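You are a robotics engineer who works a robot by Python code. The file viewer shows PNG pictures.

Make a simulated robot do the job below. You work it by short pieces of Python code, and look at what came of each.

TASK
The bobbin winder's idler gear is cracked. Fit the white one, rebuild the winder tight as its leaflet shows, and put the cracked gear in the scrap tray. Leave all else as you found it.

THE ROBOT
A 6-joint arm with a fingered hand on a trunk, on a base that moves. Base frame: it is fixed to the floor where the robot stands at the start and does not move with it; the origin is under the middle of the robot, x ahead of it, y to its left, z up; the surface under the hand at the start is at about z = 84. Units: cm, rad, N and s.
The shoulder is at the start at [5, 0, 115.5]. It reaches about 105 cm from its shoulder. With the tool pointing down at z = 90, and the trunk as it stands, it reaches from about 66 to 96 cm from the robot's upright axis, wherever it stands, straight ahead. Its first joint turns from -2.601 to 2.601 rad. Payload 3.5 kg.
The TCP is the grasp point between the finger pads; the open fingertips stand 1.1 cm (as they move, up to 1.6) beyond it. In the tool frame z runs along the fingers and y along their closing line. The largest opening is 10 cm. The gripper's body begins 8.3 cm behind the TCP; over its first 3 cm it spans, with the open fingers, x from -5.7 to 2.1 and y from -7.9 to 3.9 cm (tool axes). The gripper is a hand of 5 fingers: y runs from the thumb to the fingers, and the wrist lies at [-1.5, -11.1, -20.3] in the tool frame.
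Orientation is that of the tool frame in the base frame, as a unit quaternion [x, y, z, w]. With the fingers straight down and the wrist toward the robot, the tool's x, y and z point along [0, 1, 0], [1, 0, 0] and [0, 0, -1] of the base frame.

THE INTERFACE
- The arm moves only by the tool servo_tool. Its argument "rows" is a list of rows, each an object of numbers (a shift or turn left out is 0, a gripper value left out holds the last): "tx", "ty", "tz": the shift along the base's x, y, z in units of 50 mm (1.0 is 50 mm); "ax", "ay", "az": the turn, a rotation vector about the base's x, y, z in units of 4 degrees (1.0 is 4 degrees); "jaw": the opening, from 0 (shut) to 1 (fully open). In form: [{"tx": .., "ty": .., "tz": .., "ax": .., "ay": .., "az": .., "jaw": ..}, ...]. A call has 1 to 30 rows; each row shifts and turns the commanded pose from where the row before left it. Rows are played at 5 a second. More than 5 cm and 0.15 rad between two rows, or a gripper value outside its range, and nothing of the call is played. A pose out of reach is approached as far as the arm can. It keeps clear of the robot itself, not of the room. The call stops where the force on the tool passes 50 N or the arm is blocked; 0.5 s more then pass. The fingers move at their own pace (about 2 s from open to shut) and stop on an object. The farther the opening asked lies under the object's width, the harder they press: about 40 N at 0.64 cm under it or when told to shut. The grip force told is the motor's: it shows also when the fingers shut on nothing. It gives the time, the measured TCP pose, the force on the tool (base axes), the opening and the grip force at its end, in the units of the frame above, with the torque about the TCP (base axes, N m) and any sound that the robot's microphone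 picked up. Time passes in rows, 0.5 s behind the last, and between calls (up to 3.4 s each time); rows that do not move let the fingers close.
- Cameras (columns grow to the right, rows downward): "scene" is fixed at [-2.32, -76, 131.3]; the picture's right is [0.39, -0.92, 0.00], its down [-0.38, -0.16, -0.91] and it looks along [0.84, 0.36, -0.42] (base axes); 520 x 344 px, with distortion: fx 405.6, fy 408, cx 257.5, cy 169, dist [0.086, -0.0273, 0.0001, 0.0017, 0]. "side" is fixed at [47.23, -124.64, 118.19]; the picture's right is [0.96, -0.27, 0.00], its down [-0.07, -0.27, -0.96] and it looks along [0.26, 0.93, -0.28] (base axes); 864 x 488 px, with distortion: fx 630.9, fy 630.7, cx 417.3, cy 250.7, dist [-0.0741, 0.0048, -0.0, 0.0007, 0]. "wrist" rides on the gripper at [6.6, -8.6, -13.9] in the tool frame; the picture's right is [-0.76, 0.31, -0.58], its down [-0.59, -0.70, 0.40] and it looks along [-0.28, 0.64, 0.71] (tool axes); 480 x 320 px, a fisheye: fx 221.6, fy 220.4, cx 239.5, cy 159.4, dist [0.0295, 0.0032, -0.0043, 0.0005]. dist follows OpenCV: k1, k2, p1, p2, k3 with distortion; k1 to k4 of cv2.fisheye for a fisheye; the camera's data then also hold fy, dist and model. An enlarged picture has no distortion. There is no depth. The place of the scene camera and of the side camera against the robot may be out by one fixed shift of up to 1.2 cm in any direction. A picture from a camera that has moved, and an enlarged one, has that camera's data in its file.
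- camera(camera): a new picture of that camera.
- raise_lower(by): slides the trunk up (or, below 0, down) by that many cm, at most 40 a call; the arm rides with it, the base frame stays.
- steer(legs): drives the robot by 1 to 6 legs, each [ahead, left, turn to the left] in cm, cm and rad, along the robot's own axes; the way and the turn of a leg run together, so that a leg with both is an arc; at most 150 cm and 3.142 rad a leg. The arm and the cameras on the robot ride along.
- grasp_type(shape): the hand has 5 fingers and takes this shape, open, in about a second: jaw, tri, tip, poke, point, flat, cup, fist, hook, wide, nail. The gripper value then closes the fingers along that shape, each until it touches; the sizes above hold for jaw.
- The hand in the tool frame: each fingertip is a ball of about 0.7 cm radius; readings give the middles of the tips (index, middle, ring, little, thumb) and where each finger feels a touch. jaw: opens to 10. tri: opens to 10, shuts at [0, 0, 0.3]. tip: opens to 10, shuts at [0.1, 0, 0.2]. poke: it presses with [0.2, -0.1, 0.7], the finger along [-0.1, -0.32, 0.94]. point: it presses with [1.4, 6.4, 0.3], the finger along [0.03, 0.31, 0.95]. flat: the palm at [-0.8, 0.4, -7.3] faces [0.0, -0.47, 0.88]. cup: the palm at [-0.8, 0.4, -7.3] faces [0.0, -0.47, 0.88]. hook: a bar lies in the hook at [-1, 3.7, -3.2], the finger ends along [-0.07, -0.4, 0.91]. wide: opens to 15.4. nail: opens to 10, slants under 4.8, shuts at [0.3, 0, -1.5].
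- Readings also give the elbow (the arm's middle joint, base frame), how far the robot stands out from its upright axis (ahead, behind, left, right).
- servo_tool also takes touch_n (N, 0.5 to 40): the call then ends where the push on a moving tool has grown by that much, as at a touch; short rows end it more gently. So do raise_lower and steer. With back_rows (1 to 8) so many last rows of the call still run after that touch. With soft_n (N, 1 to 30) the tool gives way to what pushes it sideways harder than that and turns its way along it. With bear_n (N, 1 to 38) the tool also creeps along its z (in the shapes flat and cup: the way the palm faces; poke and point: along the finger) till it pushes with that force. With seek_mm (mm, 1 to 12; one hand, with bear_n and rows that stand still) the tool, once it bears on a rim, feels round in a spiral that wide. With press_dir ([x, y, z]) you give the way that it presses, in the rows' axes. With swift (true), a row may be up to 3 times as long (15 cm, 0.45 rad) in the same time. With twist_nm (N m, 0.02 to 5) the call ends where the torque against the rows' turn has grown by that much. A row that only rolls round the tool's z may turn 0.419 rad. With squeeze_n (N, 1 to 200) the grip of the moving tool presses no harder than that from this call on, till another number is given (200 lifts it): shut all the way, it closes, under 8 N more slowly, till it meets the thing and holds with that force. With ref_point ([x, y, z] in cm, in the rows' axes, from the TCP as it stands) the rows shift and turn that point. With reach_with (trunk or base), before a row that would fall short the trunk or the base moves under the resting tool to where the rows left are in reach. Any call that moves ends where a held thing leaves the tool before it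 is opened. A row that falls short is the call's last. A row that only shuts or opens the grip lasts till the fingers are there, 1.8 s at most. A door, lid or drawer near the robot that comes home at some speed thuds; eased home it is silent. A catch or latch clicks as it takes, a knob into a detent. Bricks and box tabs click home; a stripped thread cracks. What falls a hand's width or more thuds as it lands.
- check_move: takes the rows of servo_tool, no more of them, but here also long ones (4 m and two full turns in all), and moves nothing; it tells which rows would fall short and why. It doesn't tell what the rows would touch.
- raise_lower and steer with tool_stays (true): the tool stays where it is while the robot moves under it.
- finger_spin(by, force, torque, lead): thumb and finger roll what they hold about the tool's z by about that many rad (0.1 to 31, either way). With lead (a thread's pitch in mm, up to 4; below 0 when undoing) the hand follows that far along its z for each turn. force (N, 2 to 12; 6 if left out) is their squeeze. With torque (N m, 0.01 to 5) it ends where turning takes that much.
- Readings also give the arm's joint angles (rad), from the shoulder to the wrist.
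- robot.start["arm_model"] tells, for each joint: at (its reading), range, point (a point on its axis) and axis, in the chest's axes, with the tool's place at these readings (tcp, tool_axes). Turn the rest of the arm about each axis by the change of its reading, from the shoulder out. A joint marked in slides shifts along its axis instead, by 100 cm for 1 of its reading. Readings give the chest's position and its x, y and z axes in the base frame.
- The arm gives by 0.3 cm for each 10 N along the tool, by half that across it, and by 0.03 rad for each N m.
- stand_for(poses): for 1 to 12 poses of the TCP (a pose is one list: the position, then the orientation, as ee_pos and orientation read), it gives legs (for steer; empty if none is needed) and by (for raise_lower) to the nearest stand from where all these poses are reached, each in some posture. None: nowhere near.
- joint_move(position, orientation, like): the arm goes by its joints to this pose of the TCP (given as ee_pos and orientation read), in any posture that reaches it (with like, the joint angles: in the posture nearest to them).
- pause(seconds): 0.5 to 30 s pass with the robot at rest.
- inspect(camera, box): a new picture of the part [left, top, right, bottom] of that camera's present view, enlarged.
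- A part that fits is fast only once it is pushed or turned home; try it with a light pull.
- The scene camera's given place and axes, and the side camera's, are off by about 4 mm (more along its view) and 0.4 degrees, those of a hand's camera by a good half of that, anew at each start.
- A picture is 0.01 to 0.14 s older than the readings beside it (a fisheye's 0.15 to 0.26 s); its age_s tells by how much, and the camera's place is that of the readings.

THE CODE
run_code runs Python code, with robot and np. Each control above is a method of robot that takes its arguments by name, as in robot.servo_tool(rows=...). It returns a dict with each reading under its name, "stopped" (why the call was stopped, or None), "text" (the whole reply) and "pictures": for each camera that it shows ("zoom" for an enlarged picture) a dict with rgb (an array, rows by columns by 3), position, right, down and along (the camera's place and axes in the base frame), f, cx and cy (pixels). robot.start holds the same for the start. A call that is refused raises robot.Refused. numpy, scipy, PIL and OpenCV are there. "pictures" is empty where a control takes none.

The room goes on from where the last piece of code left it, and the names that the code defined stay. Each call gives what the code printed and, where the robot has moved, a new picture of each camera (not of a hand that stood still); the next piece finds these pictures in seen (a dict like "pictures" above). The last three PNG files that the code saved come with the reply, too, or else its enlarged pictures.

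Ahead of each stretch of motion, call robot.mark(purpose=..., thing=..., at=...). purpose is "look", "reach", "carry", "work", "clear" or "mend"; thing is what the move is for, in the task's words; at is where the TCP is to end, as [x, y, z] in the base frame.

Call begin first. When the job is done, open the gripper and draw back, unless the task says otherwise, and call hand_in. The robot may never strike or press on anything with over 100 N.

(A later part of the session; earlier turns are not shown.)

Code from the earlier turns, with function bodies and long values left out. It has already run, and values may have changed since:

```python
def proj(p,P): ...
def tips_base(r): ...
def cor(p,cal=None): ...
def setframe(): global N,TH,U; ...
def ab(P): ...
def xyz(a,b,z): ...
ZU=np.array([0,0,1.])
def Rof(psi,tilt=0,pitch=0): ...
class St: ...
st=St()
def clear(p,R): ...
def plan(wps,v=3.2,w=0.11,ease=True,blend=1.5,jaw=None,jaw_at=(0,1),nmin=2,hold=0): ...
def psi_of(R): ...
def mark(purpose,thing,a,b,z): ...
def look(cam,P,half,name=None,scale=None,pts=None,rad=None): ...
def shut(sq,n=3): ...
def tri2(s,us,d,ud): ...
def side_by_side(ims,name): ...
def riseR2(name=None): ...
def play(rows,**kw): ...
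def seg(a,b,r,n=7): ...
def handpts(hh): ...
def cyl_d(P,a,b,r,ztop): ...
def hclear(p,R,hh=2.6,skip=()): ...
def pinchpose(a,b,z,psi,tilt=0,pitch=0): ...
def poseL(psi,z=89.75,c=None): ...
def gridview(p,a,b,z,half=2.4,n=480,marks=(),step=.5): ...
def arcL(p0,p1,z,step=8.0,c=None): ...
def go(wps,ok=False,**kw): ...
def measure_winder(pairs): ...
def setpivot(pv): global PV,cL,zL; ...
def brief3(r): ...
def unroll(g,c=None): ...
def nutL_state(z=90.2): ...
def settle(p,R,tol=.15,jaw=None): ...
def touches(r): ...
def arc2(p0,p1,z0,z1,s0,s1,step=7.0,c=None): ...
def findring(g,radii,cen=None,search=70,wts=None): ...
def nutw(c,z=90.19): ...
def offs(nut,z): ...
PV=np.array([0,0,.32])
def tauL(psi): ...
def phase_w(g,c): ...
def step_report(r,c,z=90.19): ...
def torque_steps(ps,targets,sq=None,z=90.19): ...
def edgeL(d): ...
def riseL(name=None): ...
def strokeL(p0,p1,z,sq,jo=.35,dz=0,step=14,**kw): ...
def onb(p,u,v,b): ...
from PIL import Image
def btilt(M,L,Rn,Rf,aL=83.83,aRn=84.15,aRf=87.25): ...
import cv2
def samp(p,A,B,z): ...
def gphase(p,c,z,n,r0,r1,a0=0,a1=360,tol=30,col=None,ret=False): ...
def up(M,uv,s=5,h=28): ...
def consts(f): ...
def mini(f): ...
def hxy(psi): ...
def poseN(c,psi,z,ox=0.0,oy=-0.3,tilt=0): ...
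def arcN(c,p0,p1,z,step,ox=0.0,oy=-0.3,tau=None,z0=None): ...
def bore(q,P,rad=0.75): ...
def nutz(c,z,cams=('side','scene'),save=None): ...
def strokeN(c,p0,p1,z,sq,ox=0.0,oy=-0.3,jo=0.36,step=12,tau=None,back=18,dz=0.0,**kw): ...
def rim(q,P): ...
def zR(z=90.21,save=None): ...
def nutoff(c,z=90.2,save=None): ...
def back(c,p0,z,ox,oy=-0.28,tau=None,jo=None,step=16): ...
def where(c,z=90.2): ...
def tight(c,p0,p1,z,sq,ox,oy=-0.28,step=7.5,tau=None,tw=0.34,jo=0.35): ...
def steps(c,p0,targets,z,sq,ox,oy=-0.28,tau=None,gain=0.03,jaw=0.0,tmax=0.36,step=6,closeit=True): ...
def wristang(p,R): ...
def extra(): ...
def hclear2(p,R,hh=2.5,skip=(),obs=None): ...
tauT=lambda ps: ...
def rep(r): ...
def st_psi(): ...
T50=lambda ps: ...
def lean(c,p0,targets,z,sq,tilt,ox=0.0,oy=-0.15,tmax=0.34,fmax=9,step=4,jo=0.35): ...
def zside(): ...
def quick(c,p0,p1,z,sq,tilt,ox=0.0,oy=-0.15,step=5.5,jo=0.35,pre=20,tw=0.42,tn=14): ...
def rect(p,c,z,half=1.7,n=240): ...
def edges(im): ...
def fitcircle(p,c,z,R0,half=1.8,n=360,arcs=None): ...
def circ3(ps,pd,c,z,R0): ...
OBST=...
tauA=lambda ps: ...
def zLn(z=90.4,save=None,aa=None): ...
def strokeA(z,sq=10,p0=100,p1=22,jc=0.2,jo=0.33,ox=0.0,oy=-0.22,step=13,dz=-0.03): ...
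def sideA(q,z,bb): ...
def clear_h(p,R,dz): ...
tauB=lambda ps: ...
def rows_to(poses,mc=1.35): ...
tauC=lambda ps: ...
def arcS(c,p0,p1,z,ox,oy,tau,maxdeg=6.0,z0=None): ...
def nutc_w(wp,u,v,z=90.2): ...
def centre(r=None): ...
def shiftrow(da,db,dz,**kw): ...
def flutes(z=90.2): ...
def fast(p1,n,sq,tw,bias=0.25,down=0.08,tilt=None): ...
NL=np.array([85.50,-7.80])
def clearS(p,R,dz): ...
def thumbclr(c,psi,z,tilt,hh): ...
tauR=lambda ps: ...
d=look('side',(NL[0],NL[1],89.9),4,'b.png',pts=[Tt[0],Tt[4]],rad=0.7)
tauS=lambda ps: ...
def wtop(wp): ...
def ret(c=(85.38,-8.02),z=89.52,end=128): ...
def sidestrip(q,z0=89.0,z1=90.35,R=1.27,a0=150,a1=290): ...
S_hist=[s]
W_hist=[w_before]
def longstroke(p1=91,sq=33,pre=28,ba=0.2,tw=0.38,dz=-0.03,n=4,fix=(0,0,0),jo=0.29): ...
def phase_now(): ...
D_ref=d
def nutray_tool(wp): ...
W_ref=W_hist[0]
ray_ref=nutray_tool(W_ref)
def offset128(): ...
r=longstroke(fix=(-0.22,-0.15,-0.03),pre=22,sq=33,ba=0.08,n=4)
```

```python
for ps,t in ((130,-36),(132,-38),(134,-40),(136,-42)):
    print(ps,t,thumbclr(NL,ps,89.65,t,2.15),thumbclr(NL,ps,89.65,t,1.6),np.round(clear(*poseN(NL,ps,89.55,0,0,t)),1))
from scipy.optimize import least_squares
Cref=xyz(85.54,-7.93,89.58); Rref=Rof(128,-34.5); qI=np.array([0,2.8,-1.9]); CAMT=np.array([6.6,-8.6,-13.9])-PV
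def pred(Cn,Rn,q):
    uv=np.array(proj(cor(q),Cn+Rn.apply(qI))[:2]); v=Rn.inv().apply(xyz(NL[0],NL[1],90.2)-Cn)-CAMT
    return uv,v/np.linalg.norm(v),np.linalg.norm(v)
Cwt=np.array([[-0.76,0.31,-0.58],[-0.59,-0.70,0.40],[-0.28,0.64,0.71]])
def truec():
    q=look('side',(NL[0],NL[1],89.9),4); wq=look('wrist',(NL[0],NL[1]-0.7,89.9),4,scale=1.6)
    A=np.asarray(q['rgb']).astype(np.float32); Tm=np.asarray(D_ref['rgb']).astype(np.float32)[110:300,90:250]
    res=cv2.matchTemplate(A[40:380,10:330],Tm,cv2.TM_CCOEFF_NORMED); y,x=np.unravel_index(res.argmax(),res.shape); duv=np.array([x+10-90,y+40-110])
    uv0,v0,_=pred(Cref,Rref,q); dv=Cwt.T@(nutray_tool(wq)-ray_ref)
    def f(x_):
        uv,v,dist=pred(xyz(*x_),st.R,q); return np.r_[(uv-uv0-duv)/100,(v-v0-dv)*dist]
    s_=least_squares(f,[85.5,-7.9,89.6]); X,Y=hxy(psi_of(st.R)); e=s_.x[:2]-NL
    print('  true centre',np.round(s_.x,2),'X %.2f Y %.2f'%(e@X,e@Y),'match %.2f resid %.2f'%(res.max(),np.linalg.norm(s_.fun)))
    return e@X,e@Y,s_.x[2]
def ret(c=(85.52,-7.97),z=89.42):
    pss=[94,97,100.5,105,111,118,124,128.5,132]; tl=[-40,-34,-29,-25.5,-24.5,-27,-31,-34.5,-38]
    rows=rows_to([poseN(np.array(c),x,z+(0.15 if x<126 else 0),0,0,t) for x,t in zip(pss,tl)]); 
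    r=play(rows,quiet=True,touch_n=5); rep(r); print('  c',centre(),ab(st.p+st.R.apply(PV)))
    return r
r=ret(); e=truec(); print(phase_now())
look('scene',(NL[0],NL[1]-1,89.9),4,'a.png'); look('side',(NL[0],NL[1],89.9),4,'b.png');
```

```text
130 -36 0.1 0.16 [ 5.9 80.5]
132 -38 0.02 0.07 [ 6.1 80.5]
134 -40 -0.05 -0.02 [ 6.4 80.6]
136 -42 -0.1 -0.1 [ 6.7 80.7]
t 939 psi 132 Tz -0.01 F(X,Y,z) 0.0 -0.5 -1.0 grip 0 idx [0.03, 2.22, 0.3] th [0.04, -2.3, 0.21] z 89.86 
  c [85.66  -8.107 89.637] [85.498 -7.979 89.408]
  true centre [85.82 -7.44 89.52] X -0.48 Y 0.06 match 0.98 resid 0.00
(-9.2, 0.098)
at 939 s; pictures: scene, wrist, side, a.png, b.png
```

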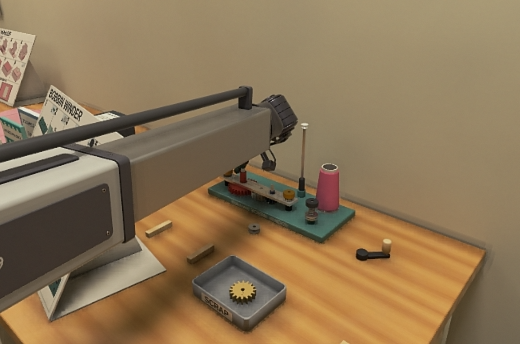

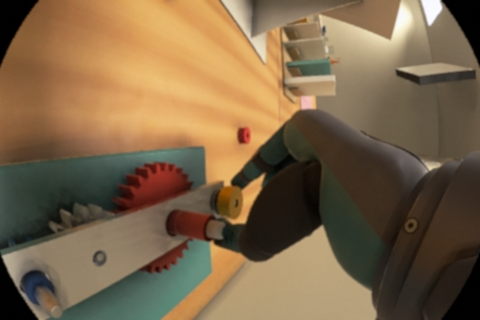

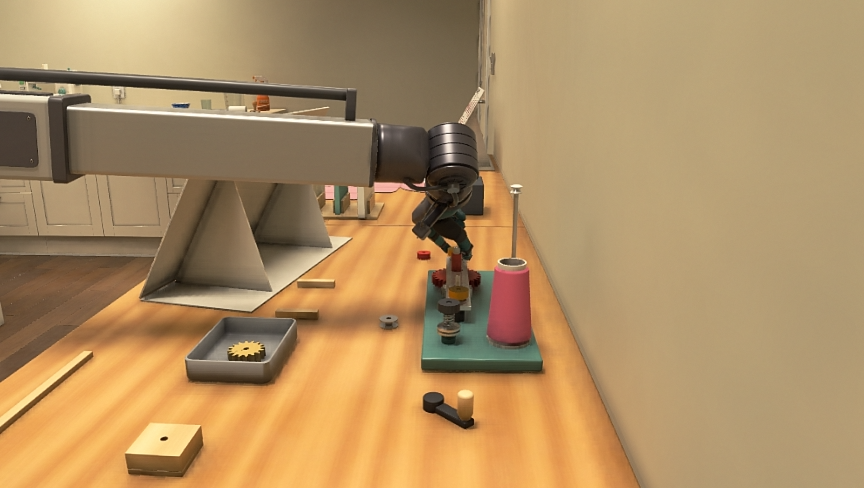

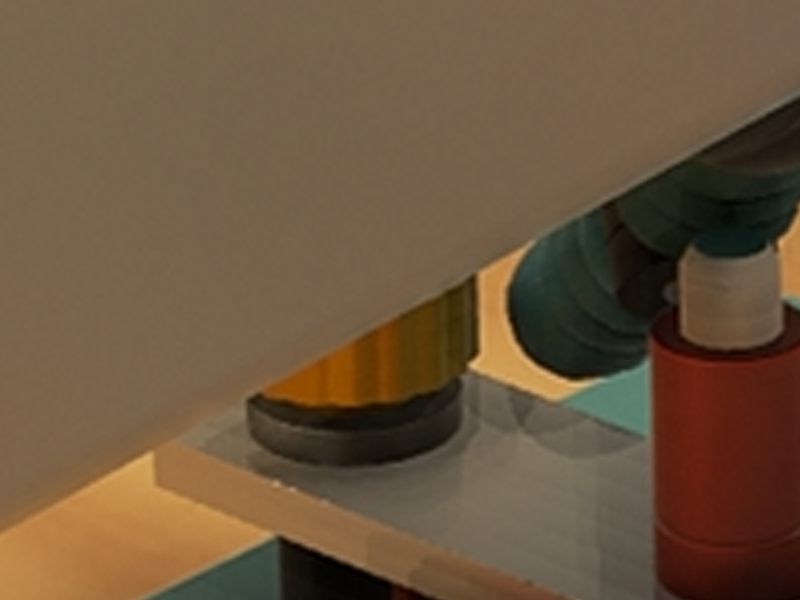

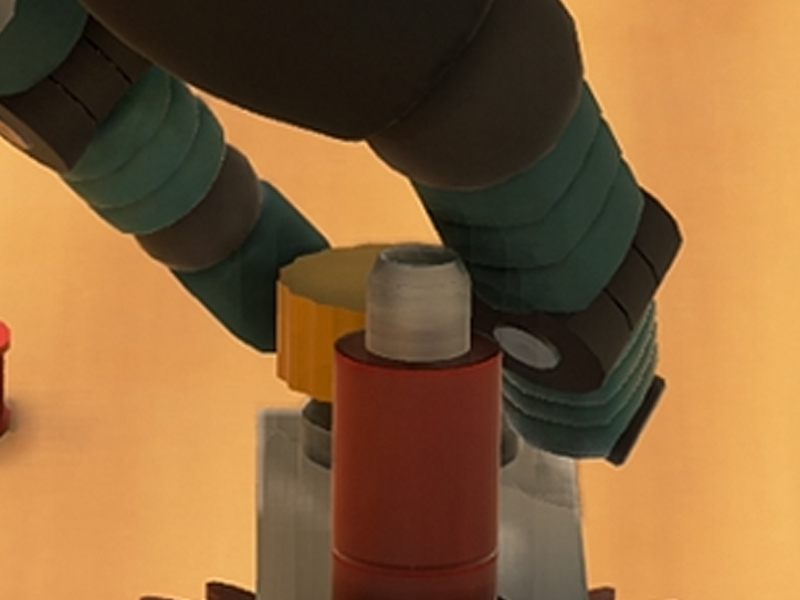

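```python
tauS=lambda ps: float(np.interp(ps,[90,99,108,116,124,132],[-44,-44,-41,-37,-36.5,-38]))
print(clear(*poseN(np.array([85.55,-7.98]),90.3,89.4,0,0,-44)))
Sb=look('scene',(NL[0],NL[1]-1,89.9),4)
r=longstroke(p1=90.3,pre=24,sq=34,ba=0.06,n=4)
print(phase_now())
Sa=look('scene',(NL[0],NL[1]-1,89.9),4,'a.png'); look('side',(NL[0],NL[1],89.9),4,'b.png'); S_hist+= [Sb,Sa]
Image.fromarray(np.vstack([sidestrip(q) for q in S_hist]).astype(np.uint8)).save('c.png')
```

```text
(np.float64(1.0682567475640887), np.float64(70.31924004013302))
t 940 psi 132 Tz 0.08 F(X,Y,z) -0.6 0.7 -0.1 grip 24 idx [0.03, 1.6, 0.28] th [-0.13, -1.68, 0.34] z 89.79 
  c [85.532 -7.97  89.575]
t 942 psi 91 Tz 0.32 F(X,Y,z) 3.7 -1.9 0.1 grip 34 idx [0.09, 1.49, 0.3] th [-0.24, -1.73, 0.27] z 89.91 
  c [85.632 -7.995 89.755]
t 944 psi 91 Tz -0.02 F(X,Y,z) 0.5 -0.7 -0.1 grip 0 idx [0.02, 2.49, 0.49] th [-0.04, -2.38, 0.35] z 89.86 
  c [85.682 -7.804 89.564] [85.573 -7.951 89.38 ]
(-6.58, 0.09)
at 944 s; pictures: scene, wrist, side, a.png, b.png, c.png
```

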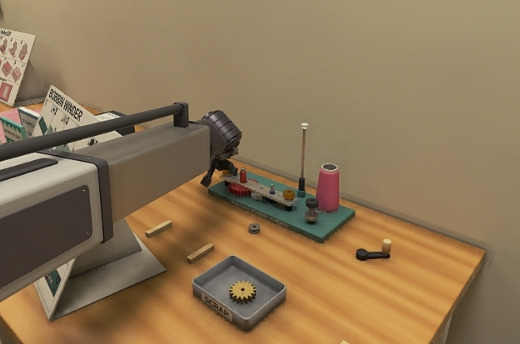

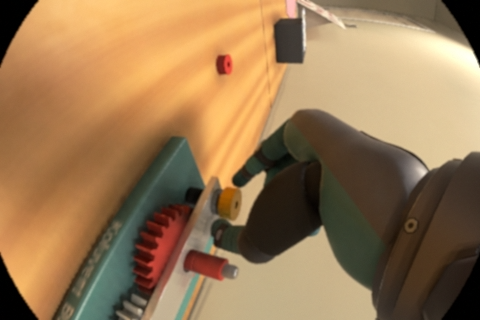

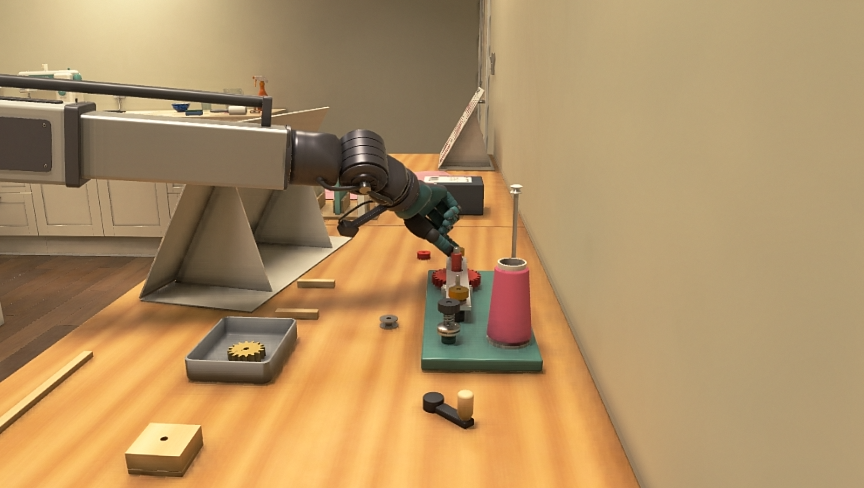

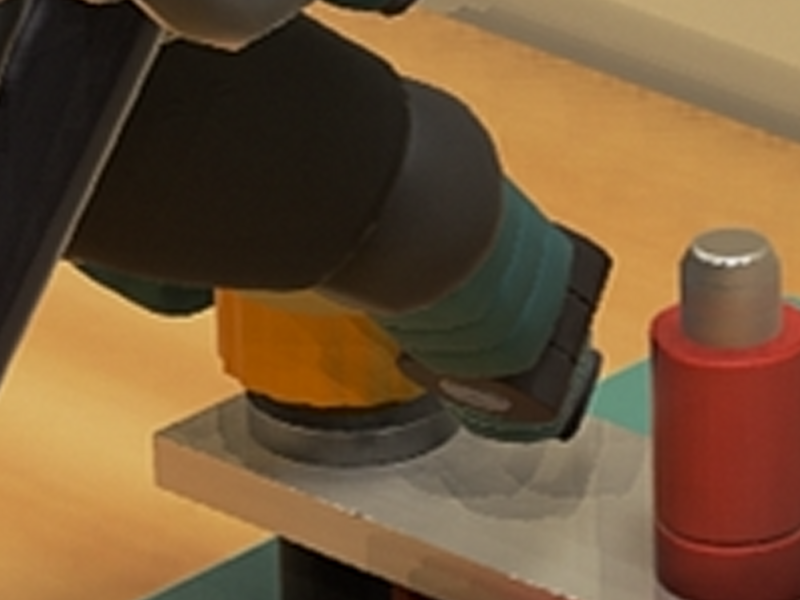

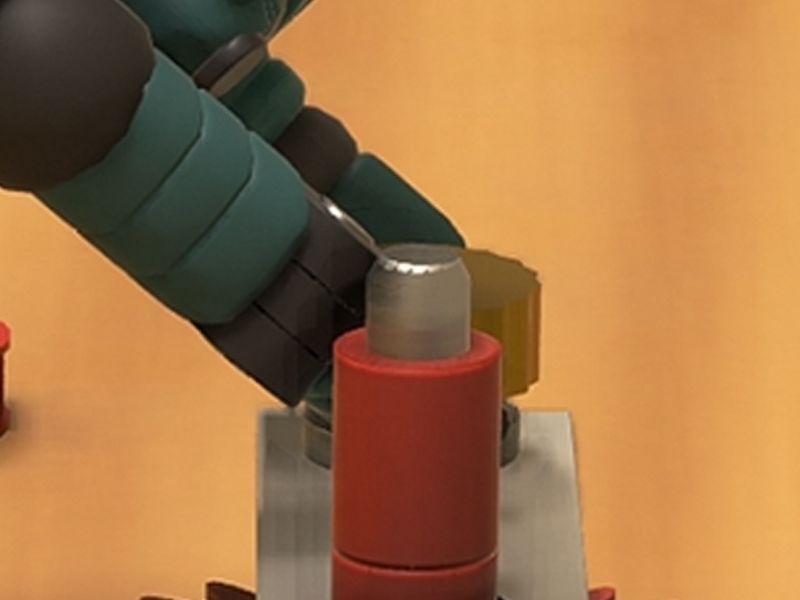

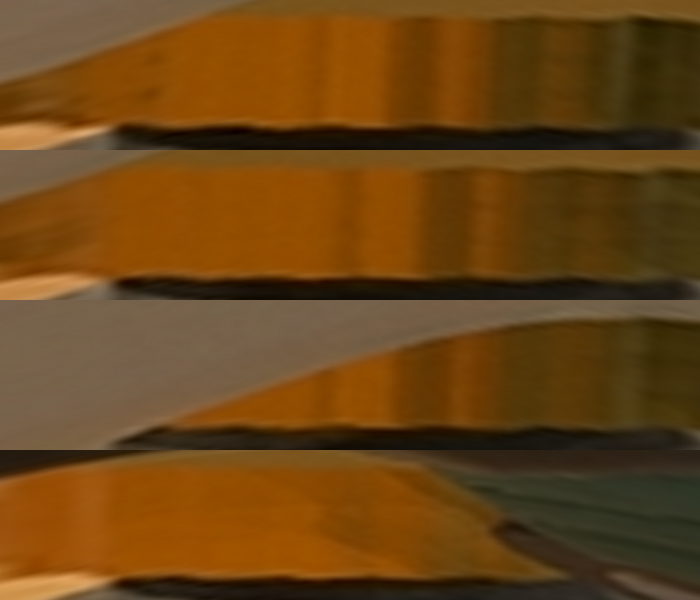

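```python
r=ret(); e=truec(); print(phase_now())
Sb=look('scene',(NL[0],NL[1]-1,89.9),4,'a.png'); look('side',(NL[0],NL[1],89.9),4,'b.png');
```

```text
t 946 psi 132 Tz -0.02 F(X,Y,z) 0.1 0.6 -0.7 grip 0 idx [-0.01, 2.17, 0.44] th [0.03, -2.31, 0.27] z 89.85 
  c [85.592 -7.976 89.564] [85.498 -7.979 89.408]
  true centre [85.66 -7.83 89.74] X -0.10 Y -0.13 match 0.97 resid 0.00
(-6.91, 0.076)
at 946 s; pictures: scene, wrist, side, a.png, b.png
```

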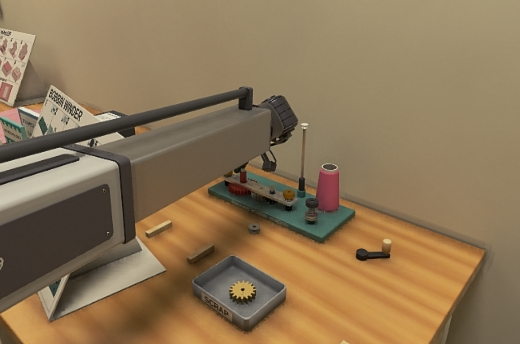

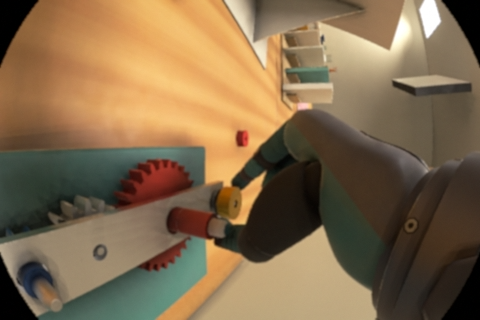

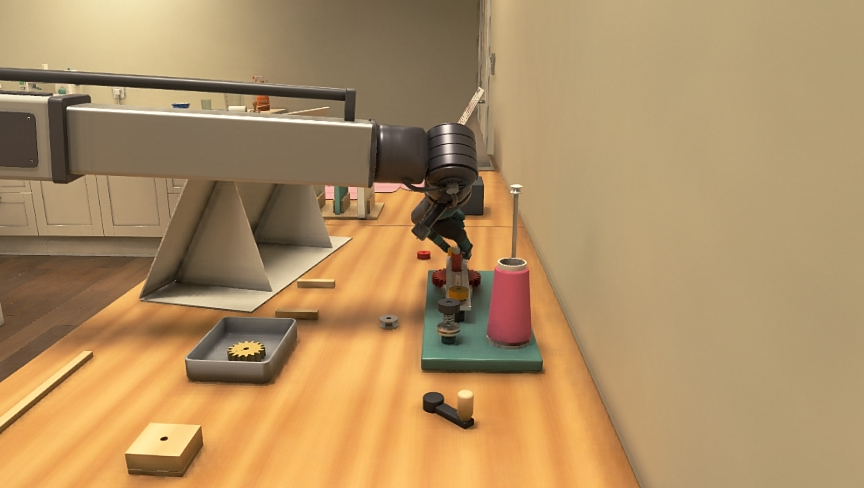

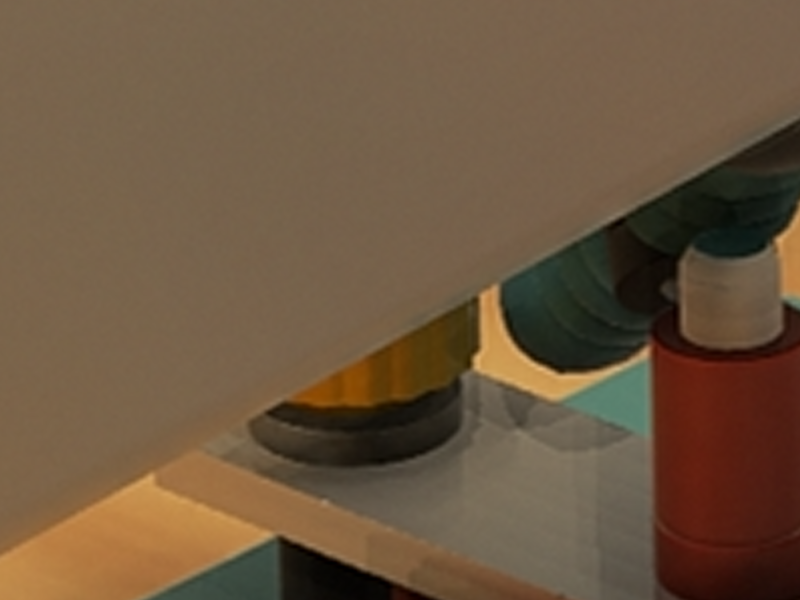

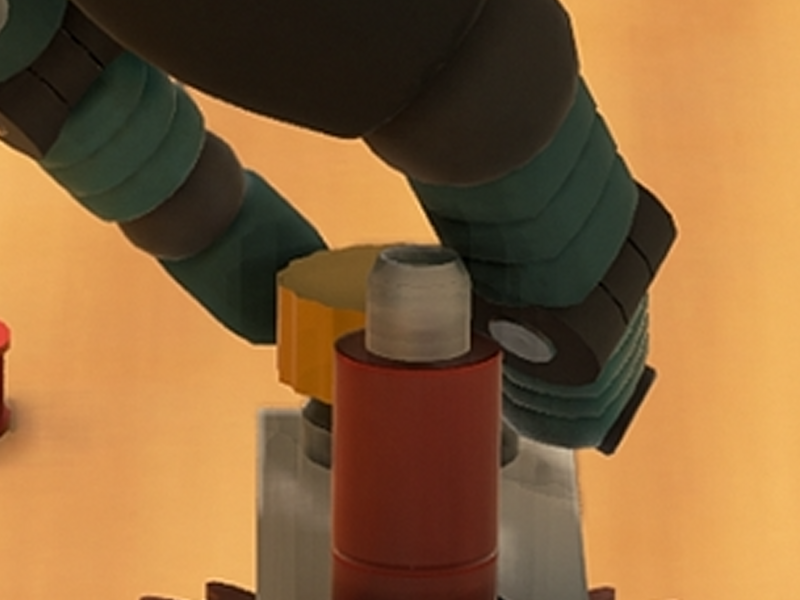

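```python
r=longstroke(p1=90.3,pre=24,sq=34,ba=0.06,n=4,dz=-0.08,tw=0.42,jo=0.34)
print(phase_now())
Sa=look('scene',(NL[0],NL[1]-1,89.9),4,'a.png'); look('side',(NL[0],NL[1],89.9),4,'b.png'); S_hist+= [Sb,Sa]
Image.fromarray(np.vstack([sidestrip(q) for q in S_hist[2:]]).astype(np.uint8)).save('c.png')
```

```text
t 948 psi 132 Tz -0.01 F(X,Y,z) 1.1 0.5 0.3 grip 23 idx [0.13, 1.46, 0.32] th [0.12, -1.81, 0.23] z 90.04 
  c [85.425 -8.287 89.745]
t 950 psi 91 Tz 0.14 F(X,Y,z) 13.8 2.5 -0.3 grip 34 idx [0.34, 0.82, 0.26] th [0.27, -1.28, 0.09] z 89.88 
  c [84.743 -7.984 89.542]
t 952 psi 91 Tz 0.01 F(X,Y,z) 0.4 -0.6 0.3 grip 0 idx [0.09, 2.44, 0.42] th [-0.02, -2.46, 0.3] z 89.76 
  c [84.81  -7.729 89.474] [85.573 -7.951 89.33 ]
(1.09, 0.074)
at 952 s; pictures: scene, wrist, side, a.png, b.png, c.png
```

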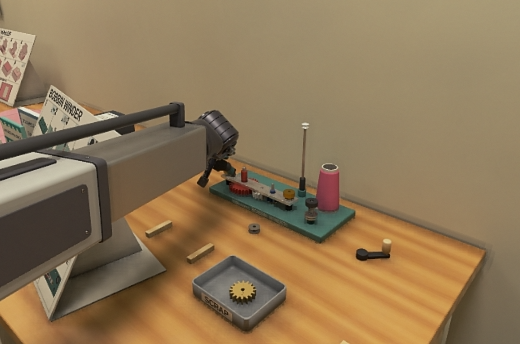

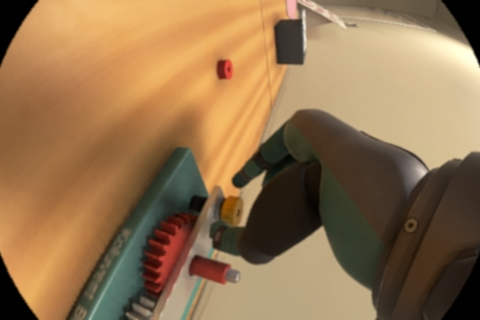

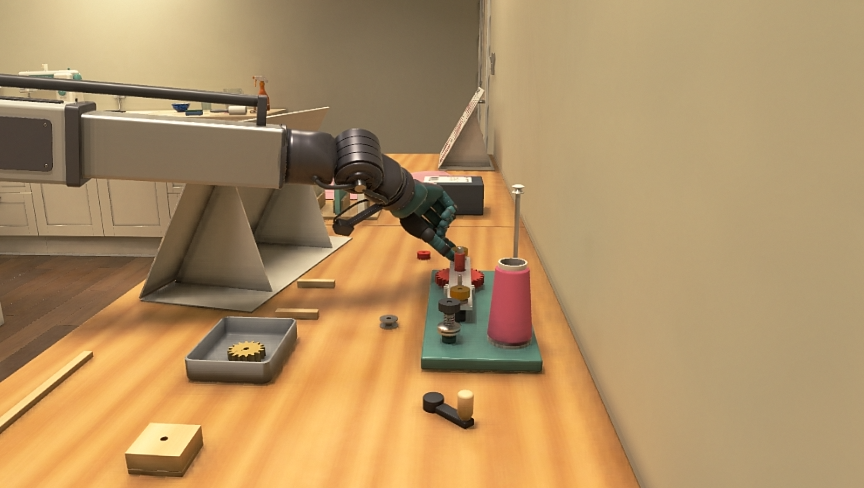

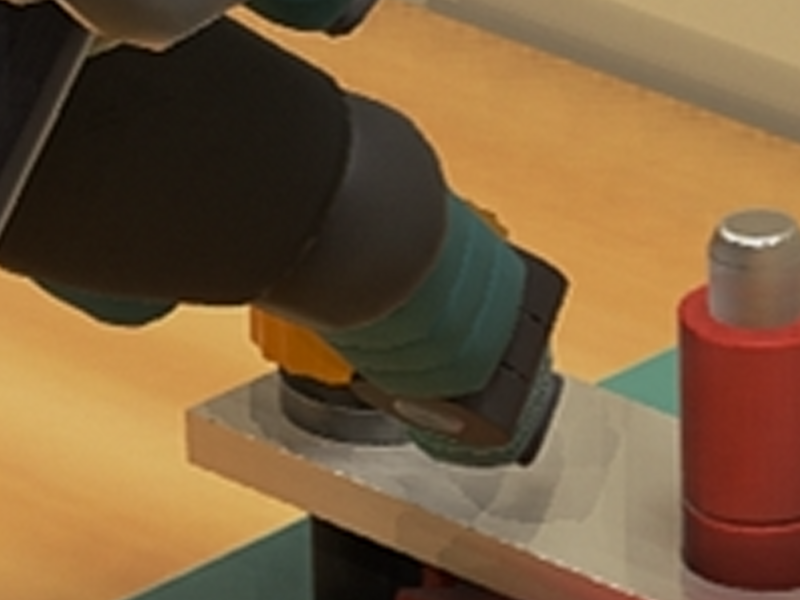

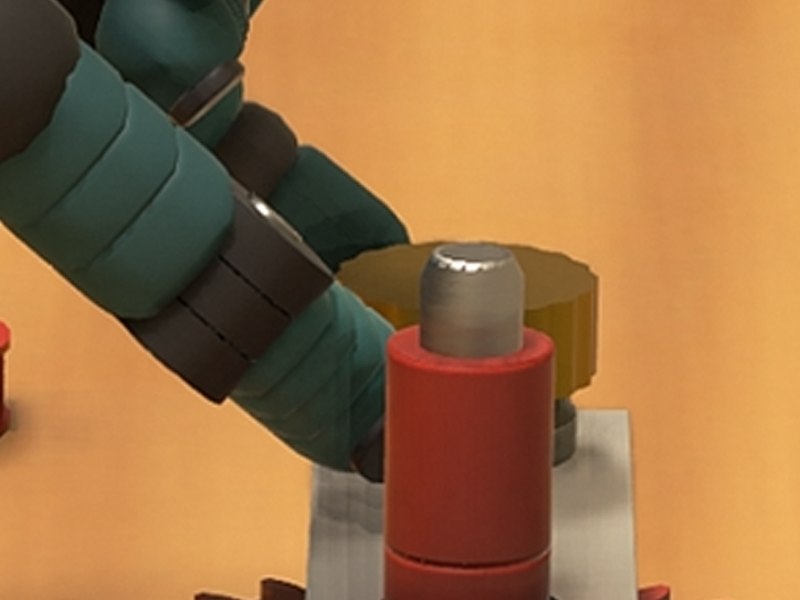

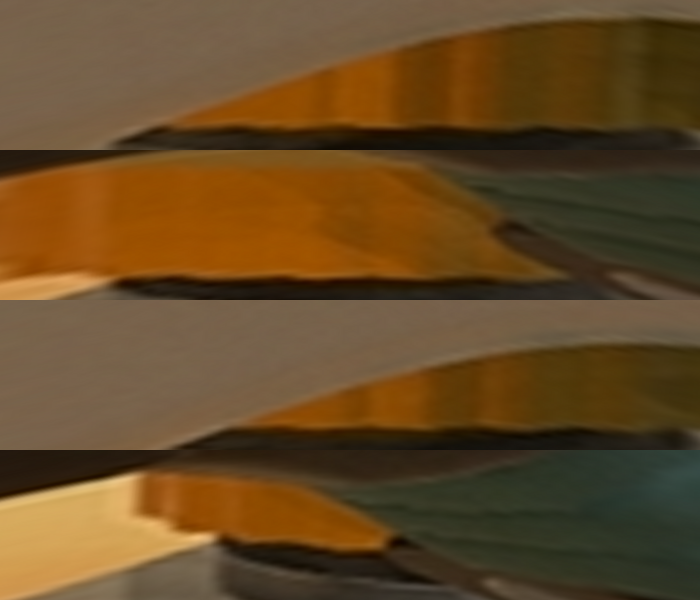

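```python
qs=look('scene',(76.44,-24.9,85),3,'a.png',scale=600); qd=look('side',(76.44,-24.9,85),3,'b.png',scale=600)
ws=look('scene',(85.9,-21.9,90),4.5,scale=700); wd=look('side',(85.9,-21.9,90),4.5,scale=700)
side_by_side([ws['rgb'],wd['rgb']],'c.png')
print(fitcircle(qs,np.array([76.44,-24.9]),85.22,1.25),fitcircle(qd,np.array([76.44,-24.9]),85.22,1.25))
```

```text
(array([ 76.309, -24.822,  85.22 ]), np.float64(1.310697194983113), 180) (array([ 76.453, -24.88 ,  85.22 ]), np.float64(1.2824445958034247), 180)
at 952 s; pictures: a.png, b.png, c.png
```

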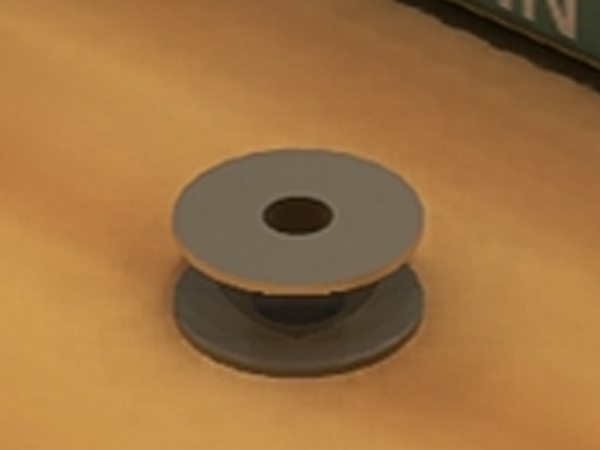

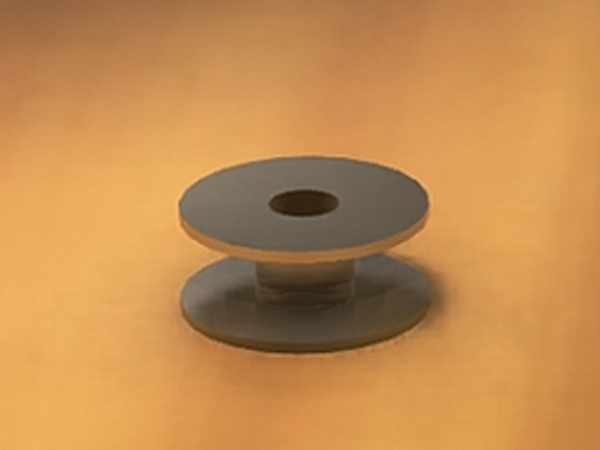

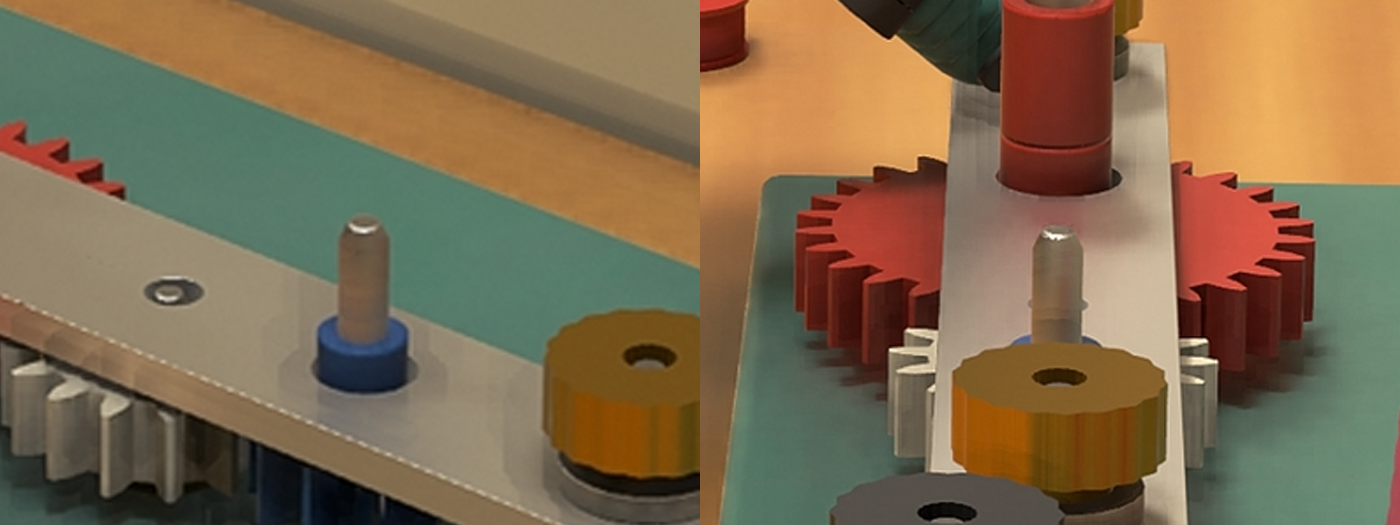

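```python
BOB,e1=tri2(qs,(298,215),qd,(304,203)); SP,e2=tri2(ws,(364,221),wd,(357,231)); NRn,e3=tri2(ws,(650,355),wd,(359,377))
print(BOB,e1,SP,e2,NRn,e3)
ss=look('scene',(86,-13.1,91.5),3); sd=look('side',(86,-13.1,91.5),3); side_by_side([ss['rgb'],sd['rgb']],'a.png')
OBST['stub']=[(86.08,-13.1,0.78,91.05),(86.08,-13.1,0.46,91.95)]; OBST['studL']=[(86.08,-7.8,1.3,90.2)]; OBST['spindle']=[(SP[0],SP[1],0.32,90.55)]; OBST['nutR']=[(NRn[0],NRn[1],1.3,90.2)]
OBST['mast']=[(93.0,-25.2,0.7,103.6)]
def pathclear(wps,hh=2.6,skip=(),**kw):
    rows,poses=plan(wps,**kw)
    for i,(p,R) in enumerate(poses):
        b_,low=hclear2(p,R,hh,skip=skip); print(i,np.round(ab(p),1),round(psi_of(R)),np.round(clear(p,R),1),b_[:2],low)
c=ab(st.p); PSB=5
gB=BOB[:2]+0.1*hxy(PSB)[1]
wps=[(xyz(c[0]-0.7,c[1]-0.1,c[2]+2.2),Rof(91,-40)),(xyz(83.5,-10.5,94.2),Rof(86,-30)),(xyz(79,-19,94),Rof(52,-12)),(xyz(gB[0],gB[1],90.5),Rof(12,0)),(xyz(gB[0],gB[1],88.3),Rof(PSB)),(xyz(gB[0],gB[1],86.7),Rof(PSB))]
pathclear(wps,v=2.6,w=0.12,blend=1.2)
```

```text
[ 76.436 -24.717  85.171] [0.01, 0.01] [ 85.968 -21.871  90.567] [0.01, 0.01] [ 85.953 -26.492  90.221] [0.01, 0.01]
0 [85.4 -8.  89.6] 90 [ 1.  70.2] (0.44, 'studL') 88.5
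1 [85.3 -8.  89.8] 90 [ 1.1 70.3] (0.45, 'studL') 88.7
2 [85.  -8.  90.6] 91 [ 1.2 70.3] (0.49, 'studL') 89.5
3 [84.6 -8.3 91.7] 90 [ 1.4 70.4] (0.91, 'studL') 90.6
4 [84.1 -9.2 92.9] 89 [ 1.9 70.4] (1.08, 'stub') 91.8
5 [ 83.5 -10.5  94. ] 85 [ 2.6 70.4] (2.0, 'stub') 92.9
6 [ 82.7 -12.   94.2] 80 [ 3.  69.5] (3.18, 'stub') 93.0
7 [ 81.9 -13.5  94.1] 74 [ 3.5 68.5] (3.15, 'stub') 92.9
8 [ 81.1 -15.   94.1] 68 [ 3.9 67.6] (3.14, 'stub') 92.9
9 [ 80.3 -16.5  94.1] 62 [ 4.5 66.7] (3.74, 'stub') 92.9
10 [ 79.5 -18.   94. ] 56 [ 5. 66.] (4.81, 'stub') 92.9
11 [ 78.9 -19.3  93.8] 50 [ 5.5 65.2] (5.85, 'stub') 92.6
12 [ 78.5 -20.2  93.2] 43 [ 5.7 64.3] (5.87, 'spindle') 92.1
13 [ 78.1 -21.1  92.7] 37 [ 5.9 63.5] (5.4, 'spindle') 91.5
14 [ 77.7 -22.1  92.1] 31 [ 6.1 62.7] (5.18, 'spindle') 90.9
15 [ 77.3 -23.   91.6] 24 [ 6.2 62.1] (5.26, 'spindle') 90.4
16 [ 76.9 -23.9  91. ] 18 [ 6.4 61.6] (5.36, 'nutR') 89.8
17 [ 76.6 -24.6  90.2] 12 [ 6.4 61.2] (5.09, 'nutR') 89.1
18 [ 76.5 -24.7  88.9] 7 [ 5.8 61.1] (4.52, 'nutR') 87.8
19 [ 76.5 -24.7  87.7] 5 [ 5.5 61.2] (4.17, 'nutR') 86.6
20 [ 76.5 -24.7  87. ] 5 [ 5.5 61.3] (4.09, 'nutR') 85.8
21 [ 76.5 -24.7  86.7] 5 [ 5.5 61.3] (4.08, 'nutR') 85.6
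at 952 s; pictures: a.png
```

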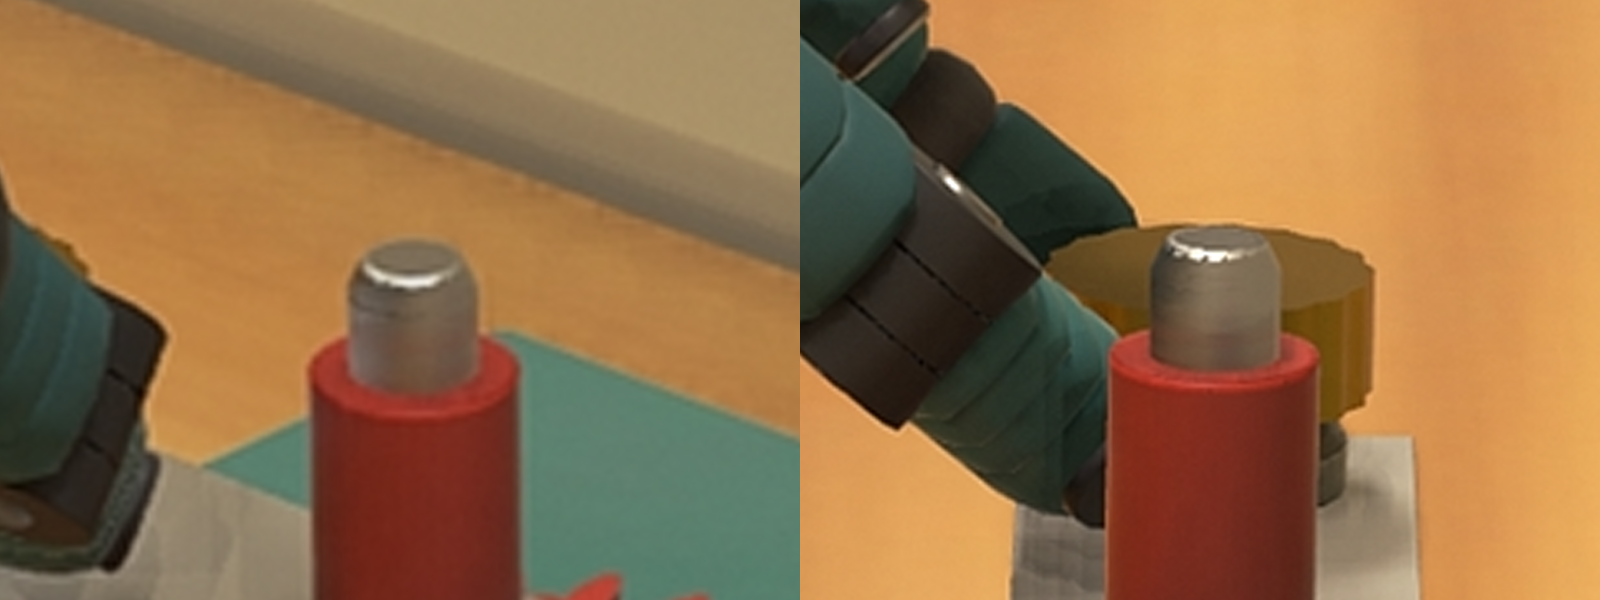

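```python
STUBp,e=tri2(ss,(412,259),sd,(413,239)); print(STUBp,e)
rows,poses=plan(wps,v=2.6,w=0.12,blend=1.2,jaw=0.40,jaw_at=(0.3,0.7),hold=1)
print(robot.check_move(rows=rows)['text'].split('\n')[0])
mark('clear','brass thumb nut (left)',83.5,-10.5,94.2)
mark('reach','bobbin',gB[0],gB[1],85.3)
r=play(rows,quiet=True); rep(r); Tt=tips_base(r); print(np.round([ab(Tt[0]),ab(Tt[4])],2),centre())
qs=look('scene',(76.44,-24.7,85.8),4,'a.png',pts=[Tt[0],Tt[4]],rad=0.7); qd=look('side',(76.44,-24.7,85.8),4,'b.png',pts=[Tt[0],Tt[4]],rad=0.7); qw=look('wrist',(76.44,-24.7,85.6),4,'c.png',scale=1.4)
```

```text
[ 86.036 -13.012  91.972] [0.0, 0.0]
every row is in reach
t 958 psi 5 Tz -0.03 F(X,Y,z) 0.9 0.1 -0.6 grip 0 idx [-0.07, 2.6, 0.43] th [0.05, -2.71, 0.24] z 86.99 
[[ 79.14 -24.55  86.57]
 [ 73.84 -24.89  86.73]] [ 76.486 -24.717  86.655]
at 958 s; pictures: scene, wrist, side, a.png, b.png, c.png
```

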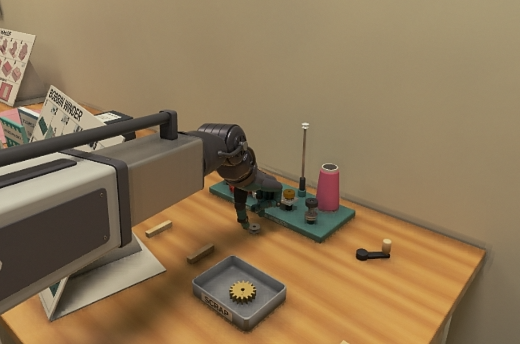

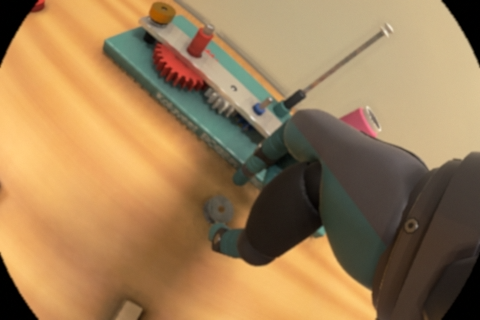

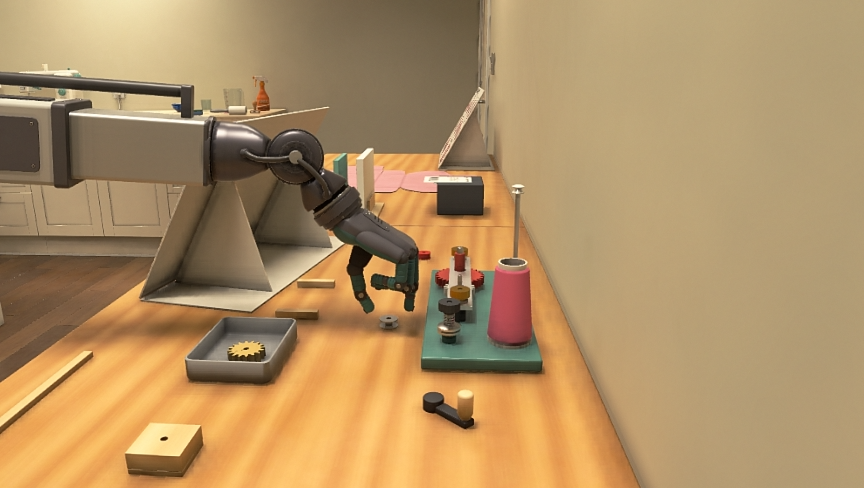

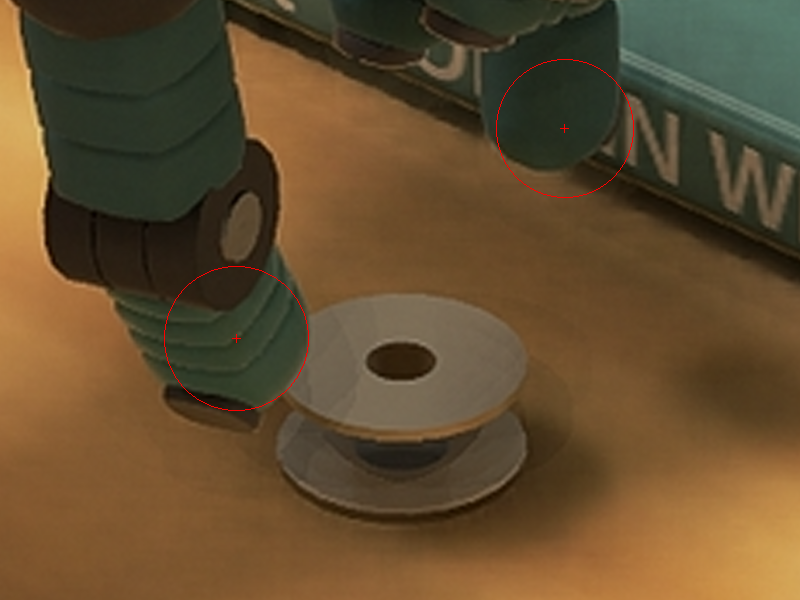

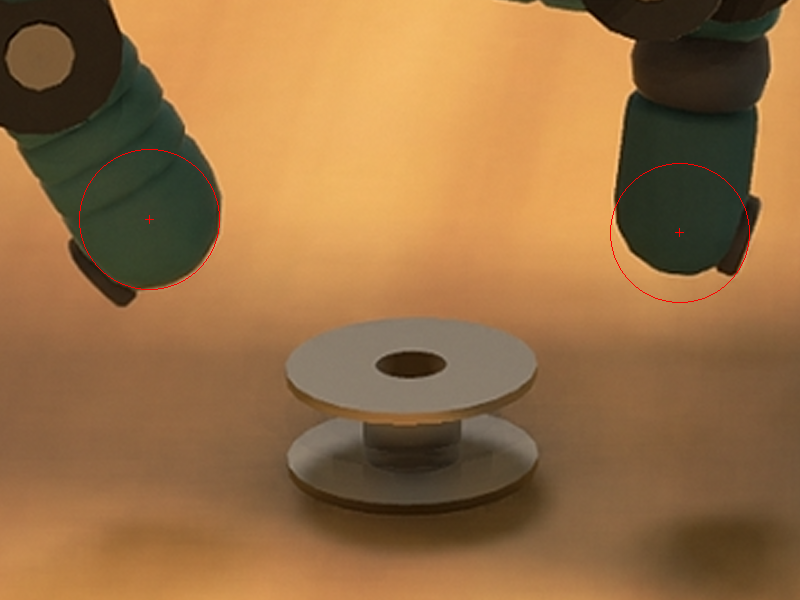

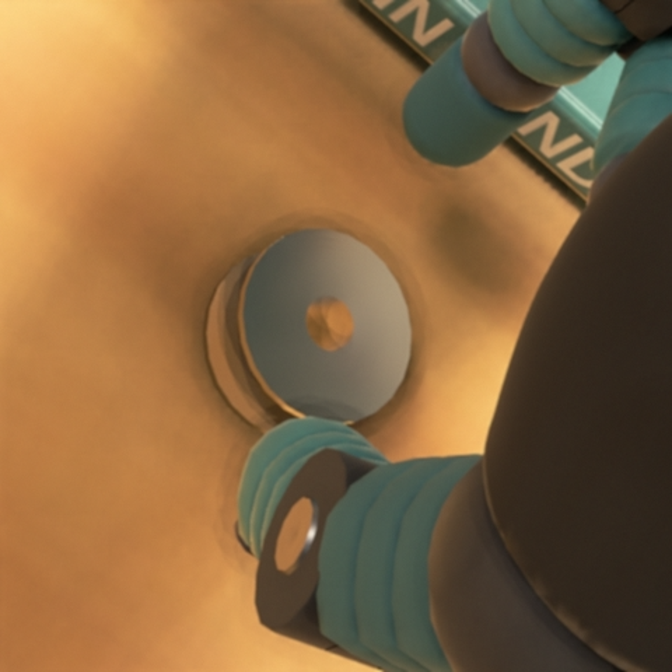

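```python
th,_=tri2(qs,(236,335),qd,(147,216)); ix,_=tri2(qs,(546,107),qd,(683,208)); m=(th+ix)/2; print(th,ix,m)
X,Y=hxy(PSB); tgt=BOB[:2]+0.08*Y; dd=np.r_[tgt-m[:2],85.02-th[2]]; print(dd)
r=go([(st.p+xyz(*dd),st.R)],v=0.55,jaw=0.36,servo=dict(touch_n=3,quiet=True),ok=True); rep(r); print(centre())
r=shut(9,2); rep(r)
Tt=tips_base(r)
qs=look('scene',(76.44,-24.7,85.3),3.5,'a.png'); qd=look('side',(76.44,-24.7,85.3),3.5,'b.png'); qw=look('wrist',(76.44,-24.7,85.2),3.5,'c.png',scale=1.4)
```

```text
[ 73.818 -24.894  86.782] [ 79.15  -24.28   86.728] [ 76.484 -24.587  86.755]
[ 0.032 -0.123 -1.762]
t 959 psi 5 Tz -0.01 F(X,Y,z) -0.0 0.4 0.8 grip 0 idx [-0.04, 2.5, 0.42] th [0.0, -2.66, 0.28] z 85.25 
[ 76.69  -24.906  84.9  ]
t 960.9 tcp [ 76.776 -24.908  85.26 ] cmd [ 76.57  -24.829  84.96 ] psi 4.9 F [ 0.349 -0.41   0.6  ] T [ 0.016  0.016 -0.03 ] gap 2.19 grip 8.7 chest z 113.54
   idx [ 78.421 -24.766  84.969] thumb [ 75.212 -25.023  84.891] mid [ 76.817 -24.894  84.93 ] clear 5.7 L 61.6
   > mean force: [-0.03, 0.16, -0.13]
   > touch: [[0.1, 1.29, 0.26], -, -, -, [0.07, -1.11, 0.25]]
   > joints allow a turn about the tool's z of: [2.269, -2.443]
   > stops so far: 2
t 961 psi 5 Tz -0.03 F(X,Y,z) 0.1 -0.1 -0.1 grip 9 idx [0.0, 1.65, 0.3] th [0.02, -1.57, 0.36] z 85.26
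at 961 s; pictures: scene, wrist, side, a.png, b.png, c.png
```

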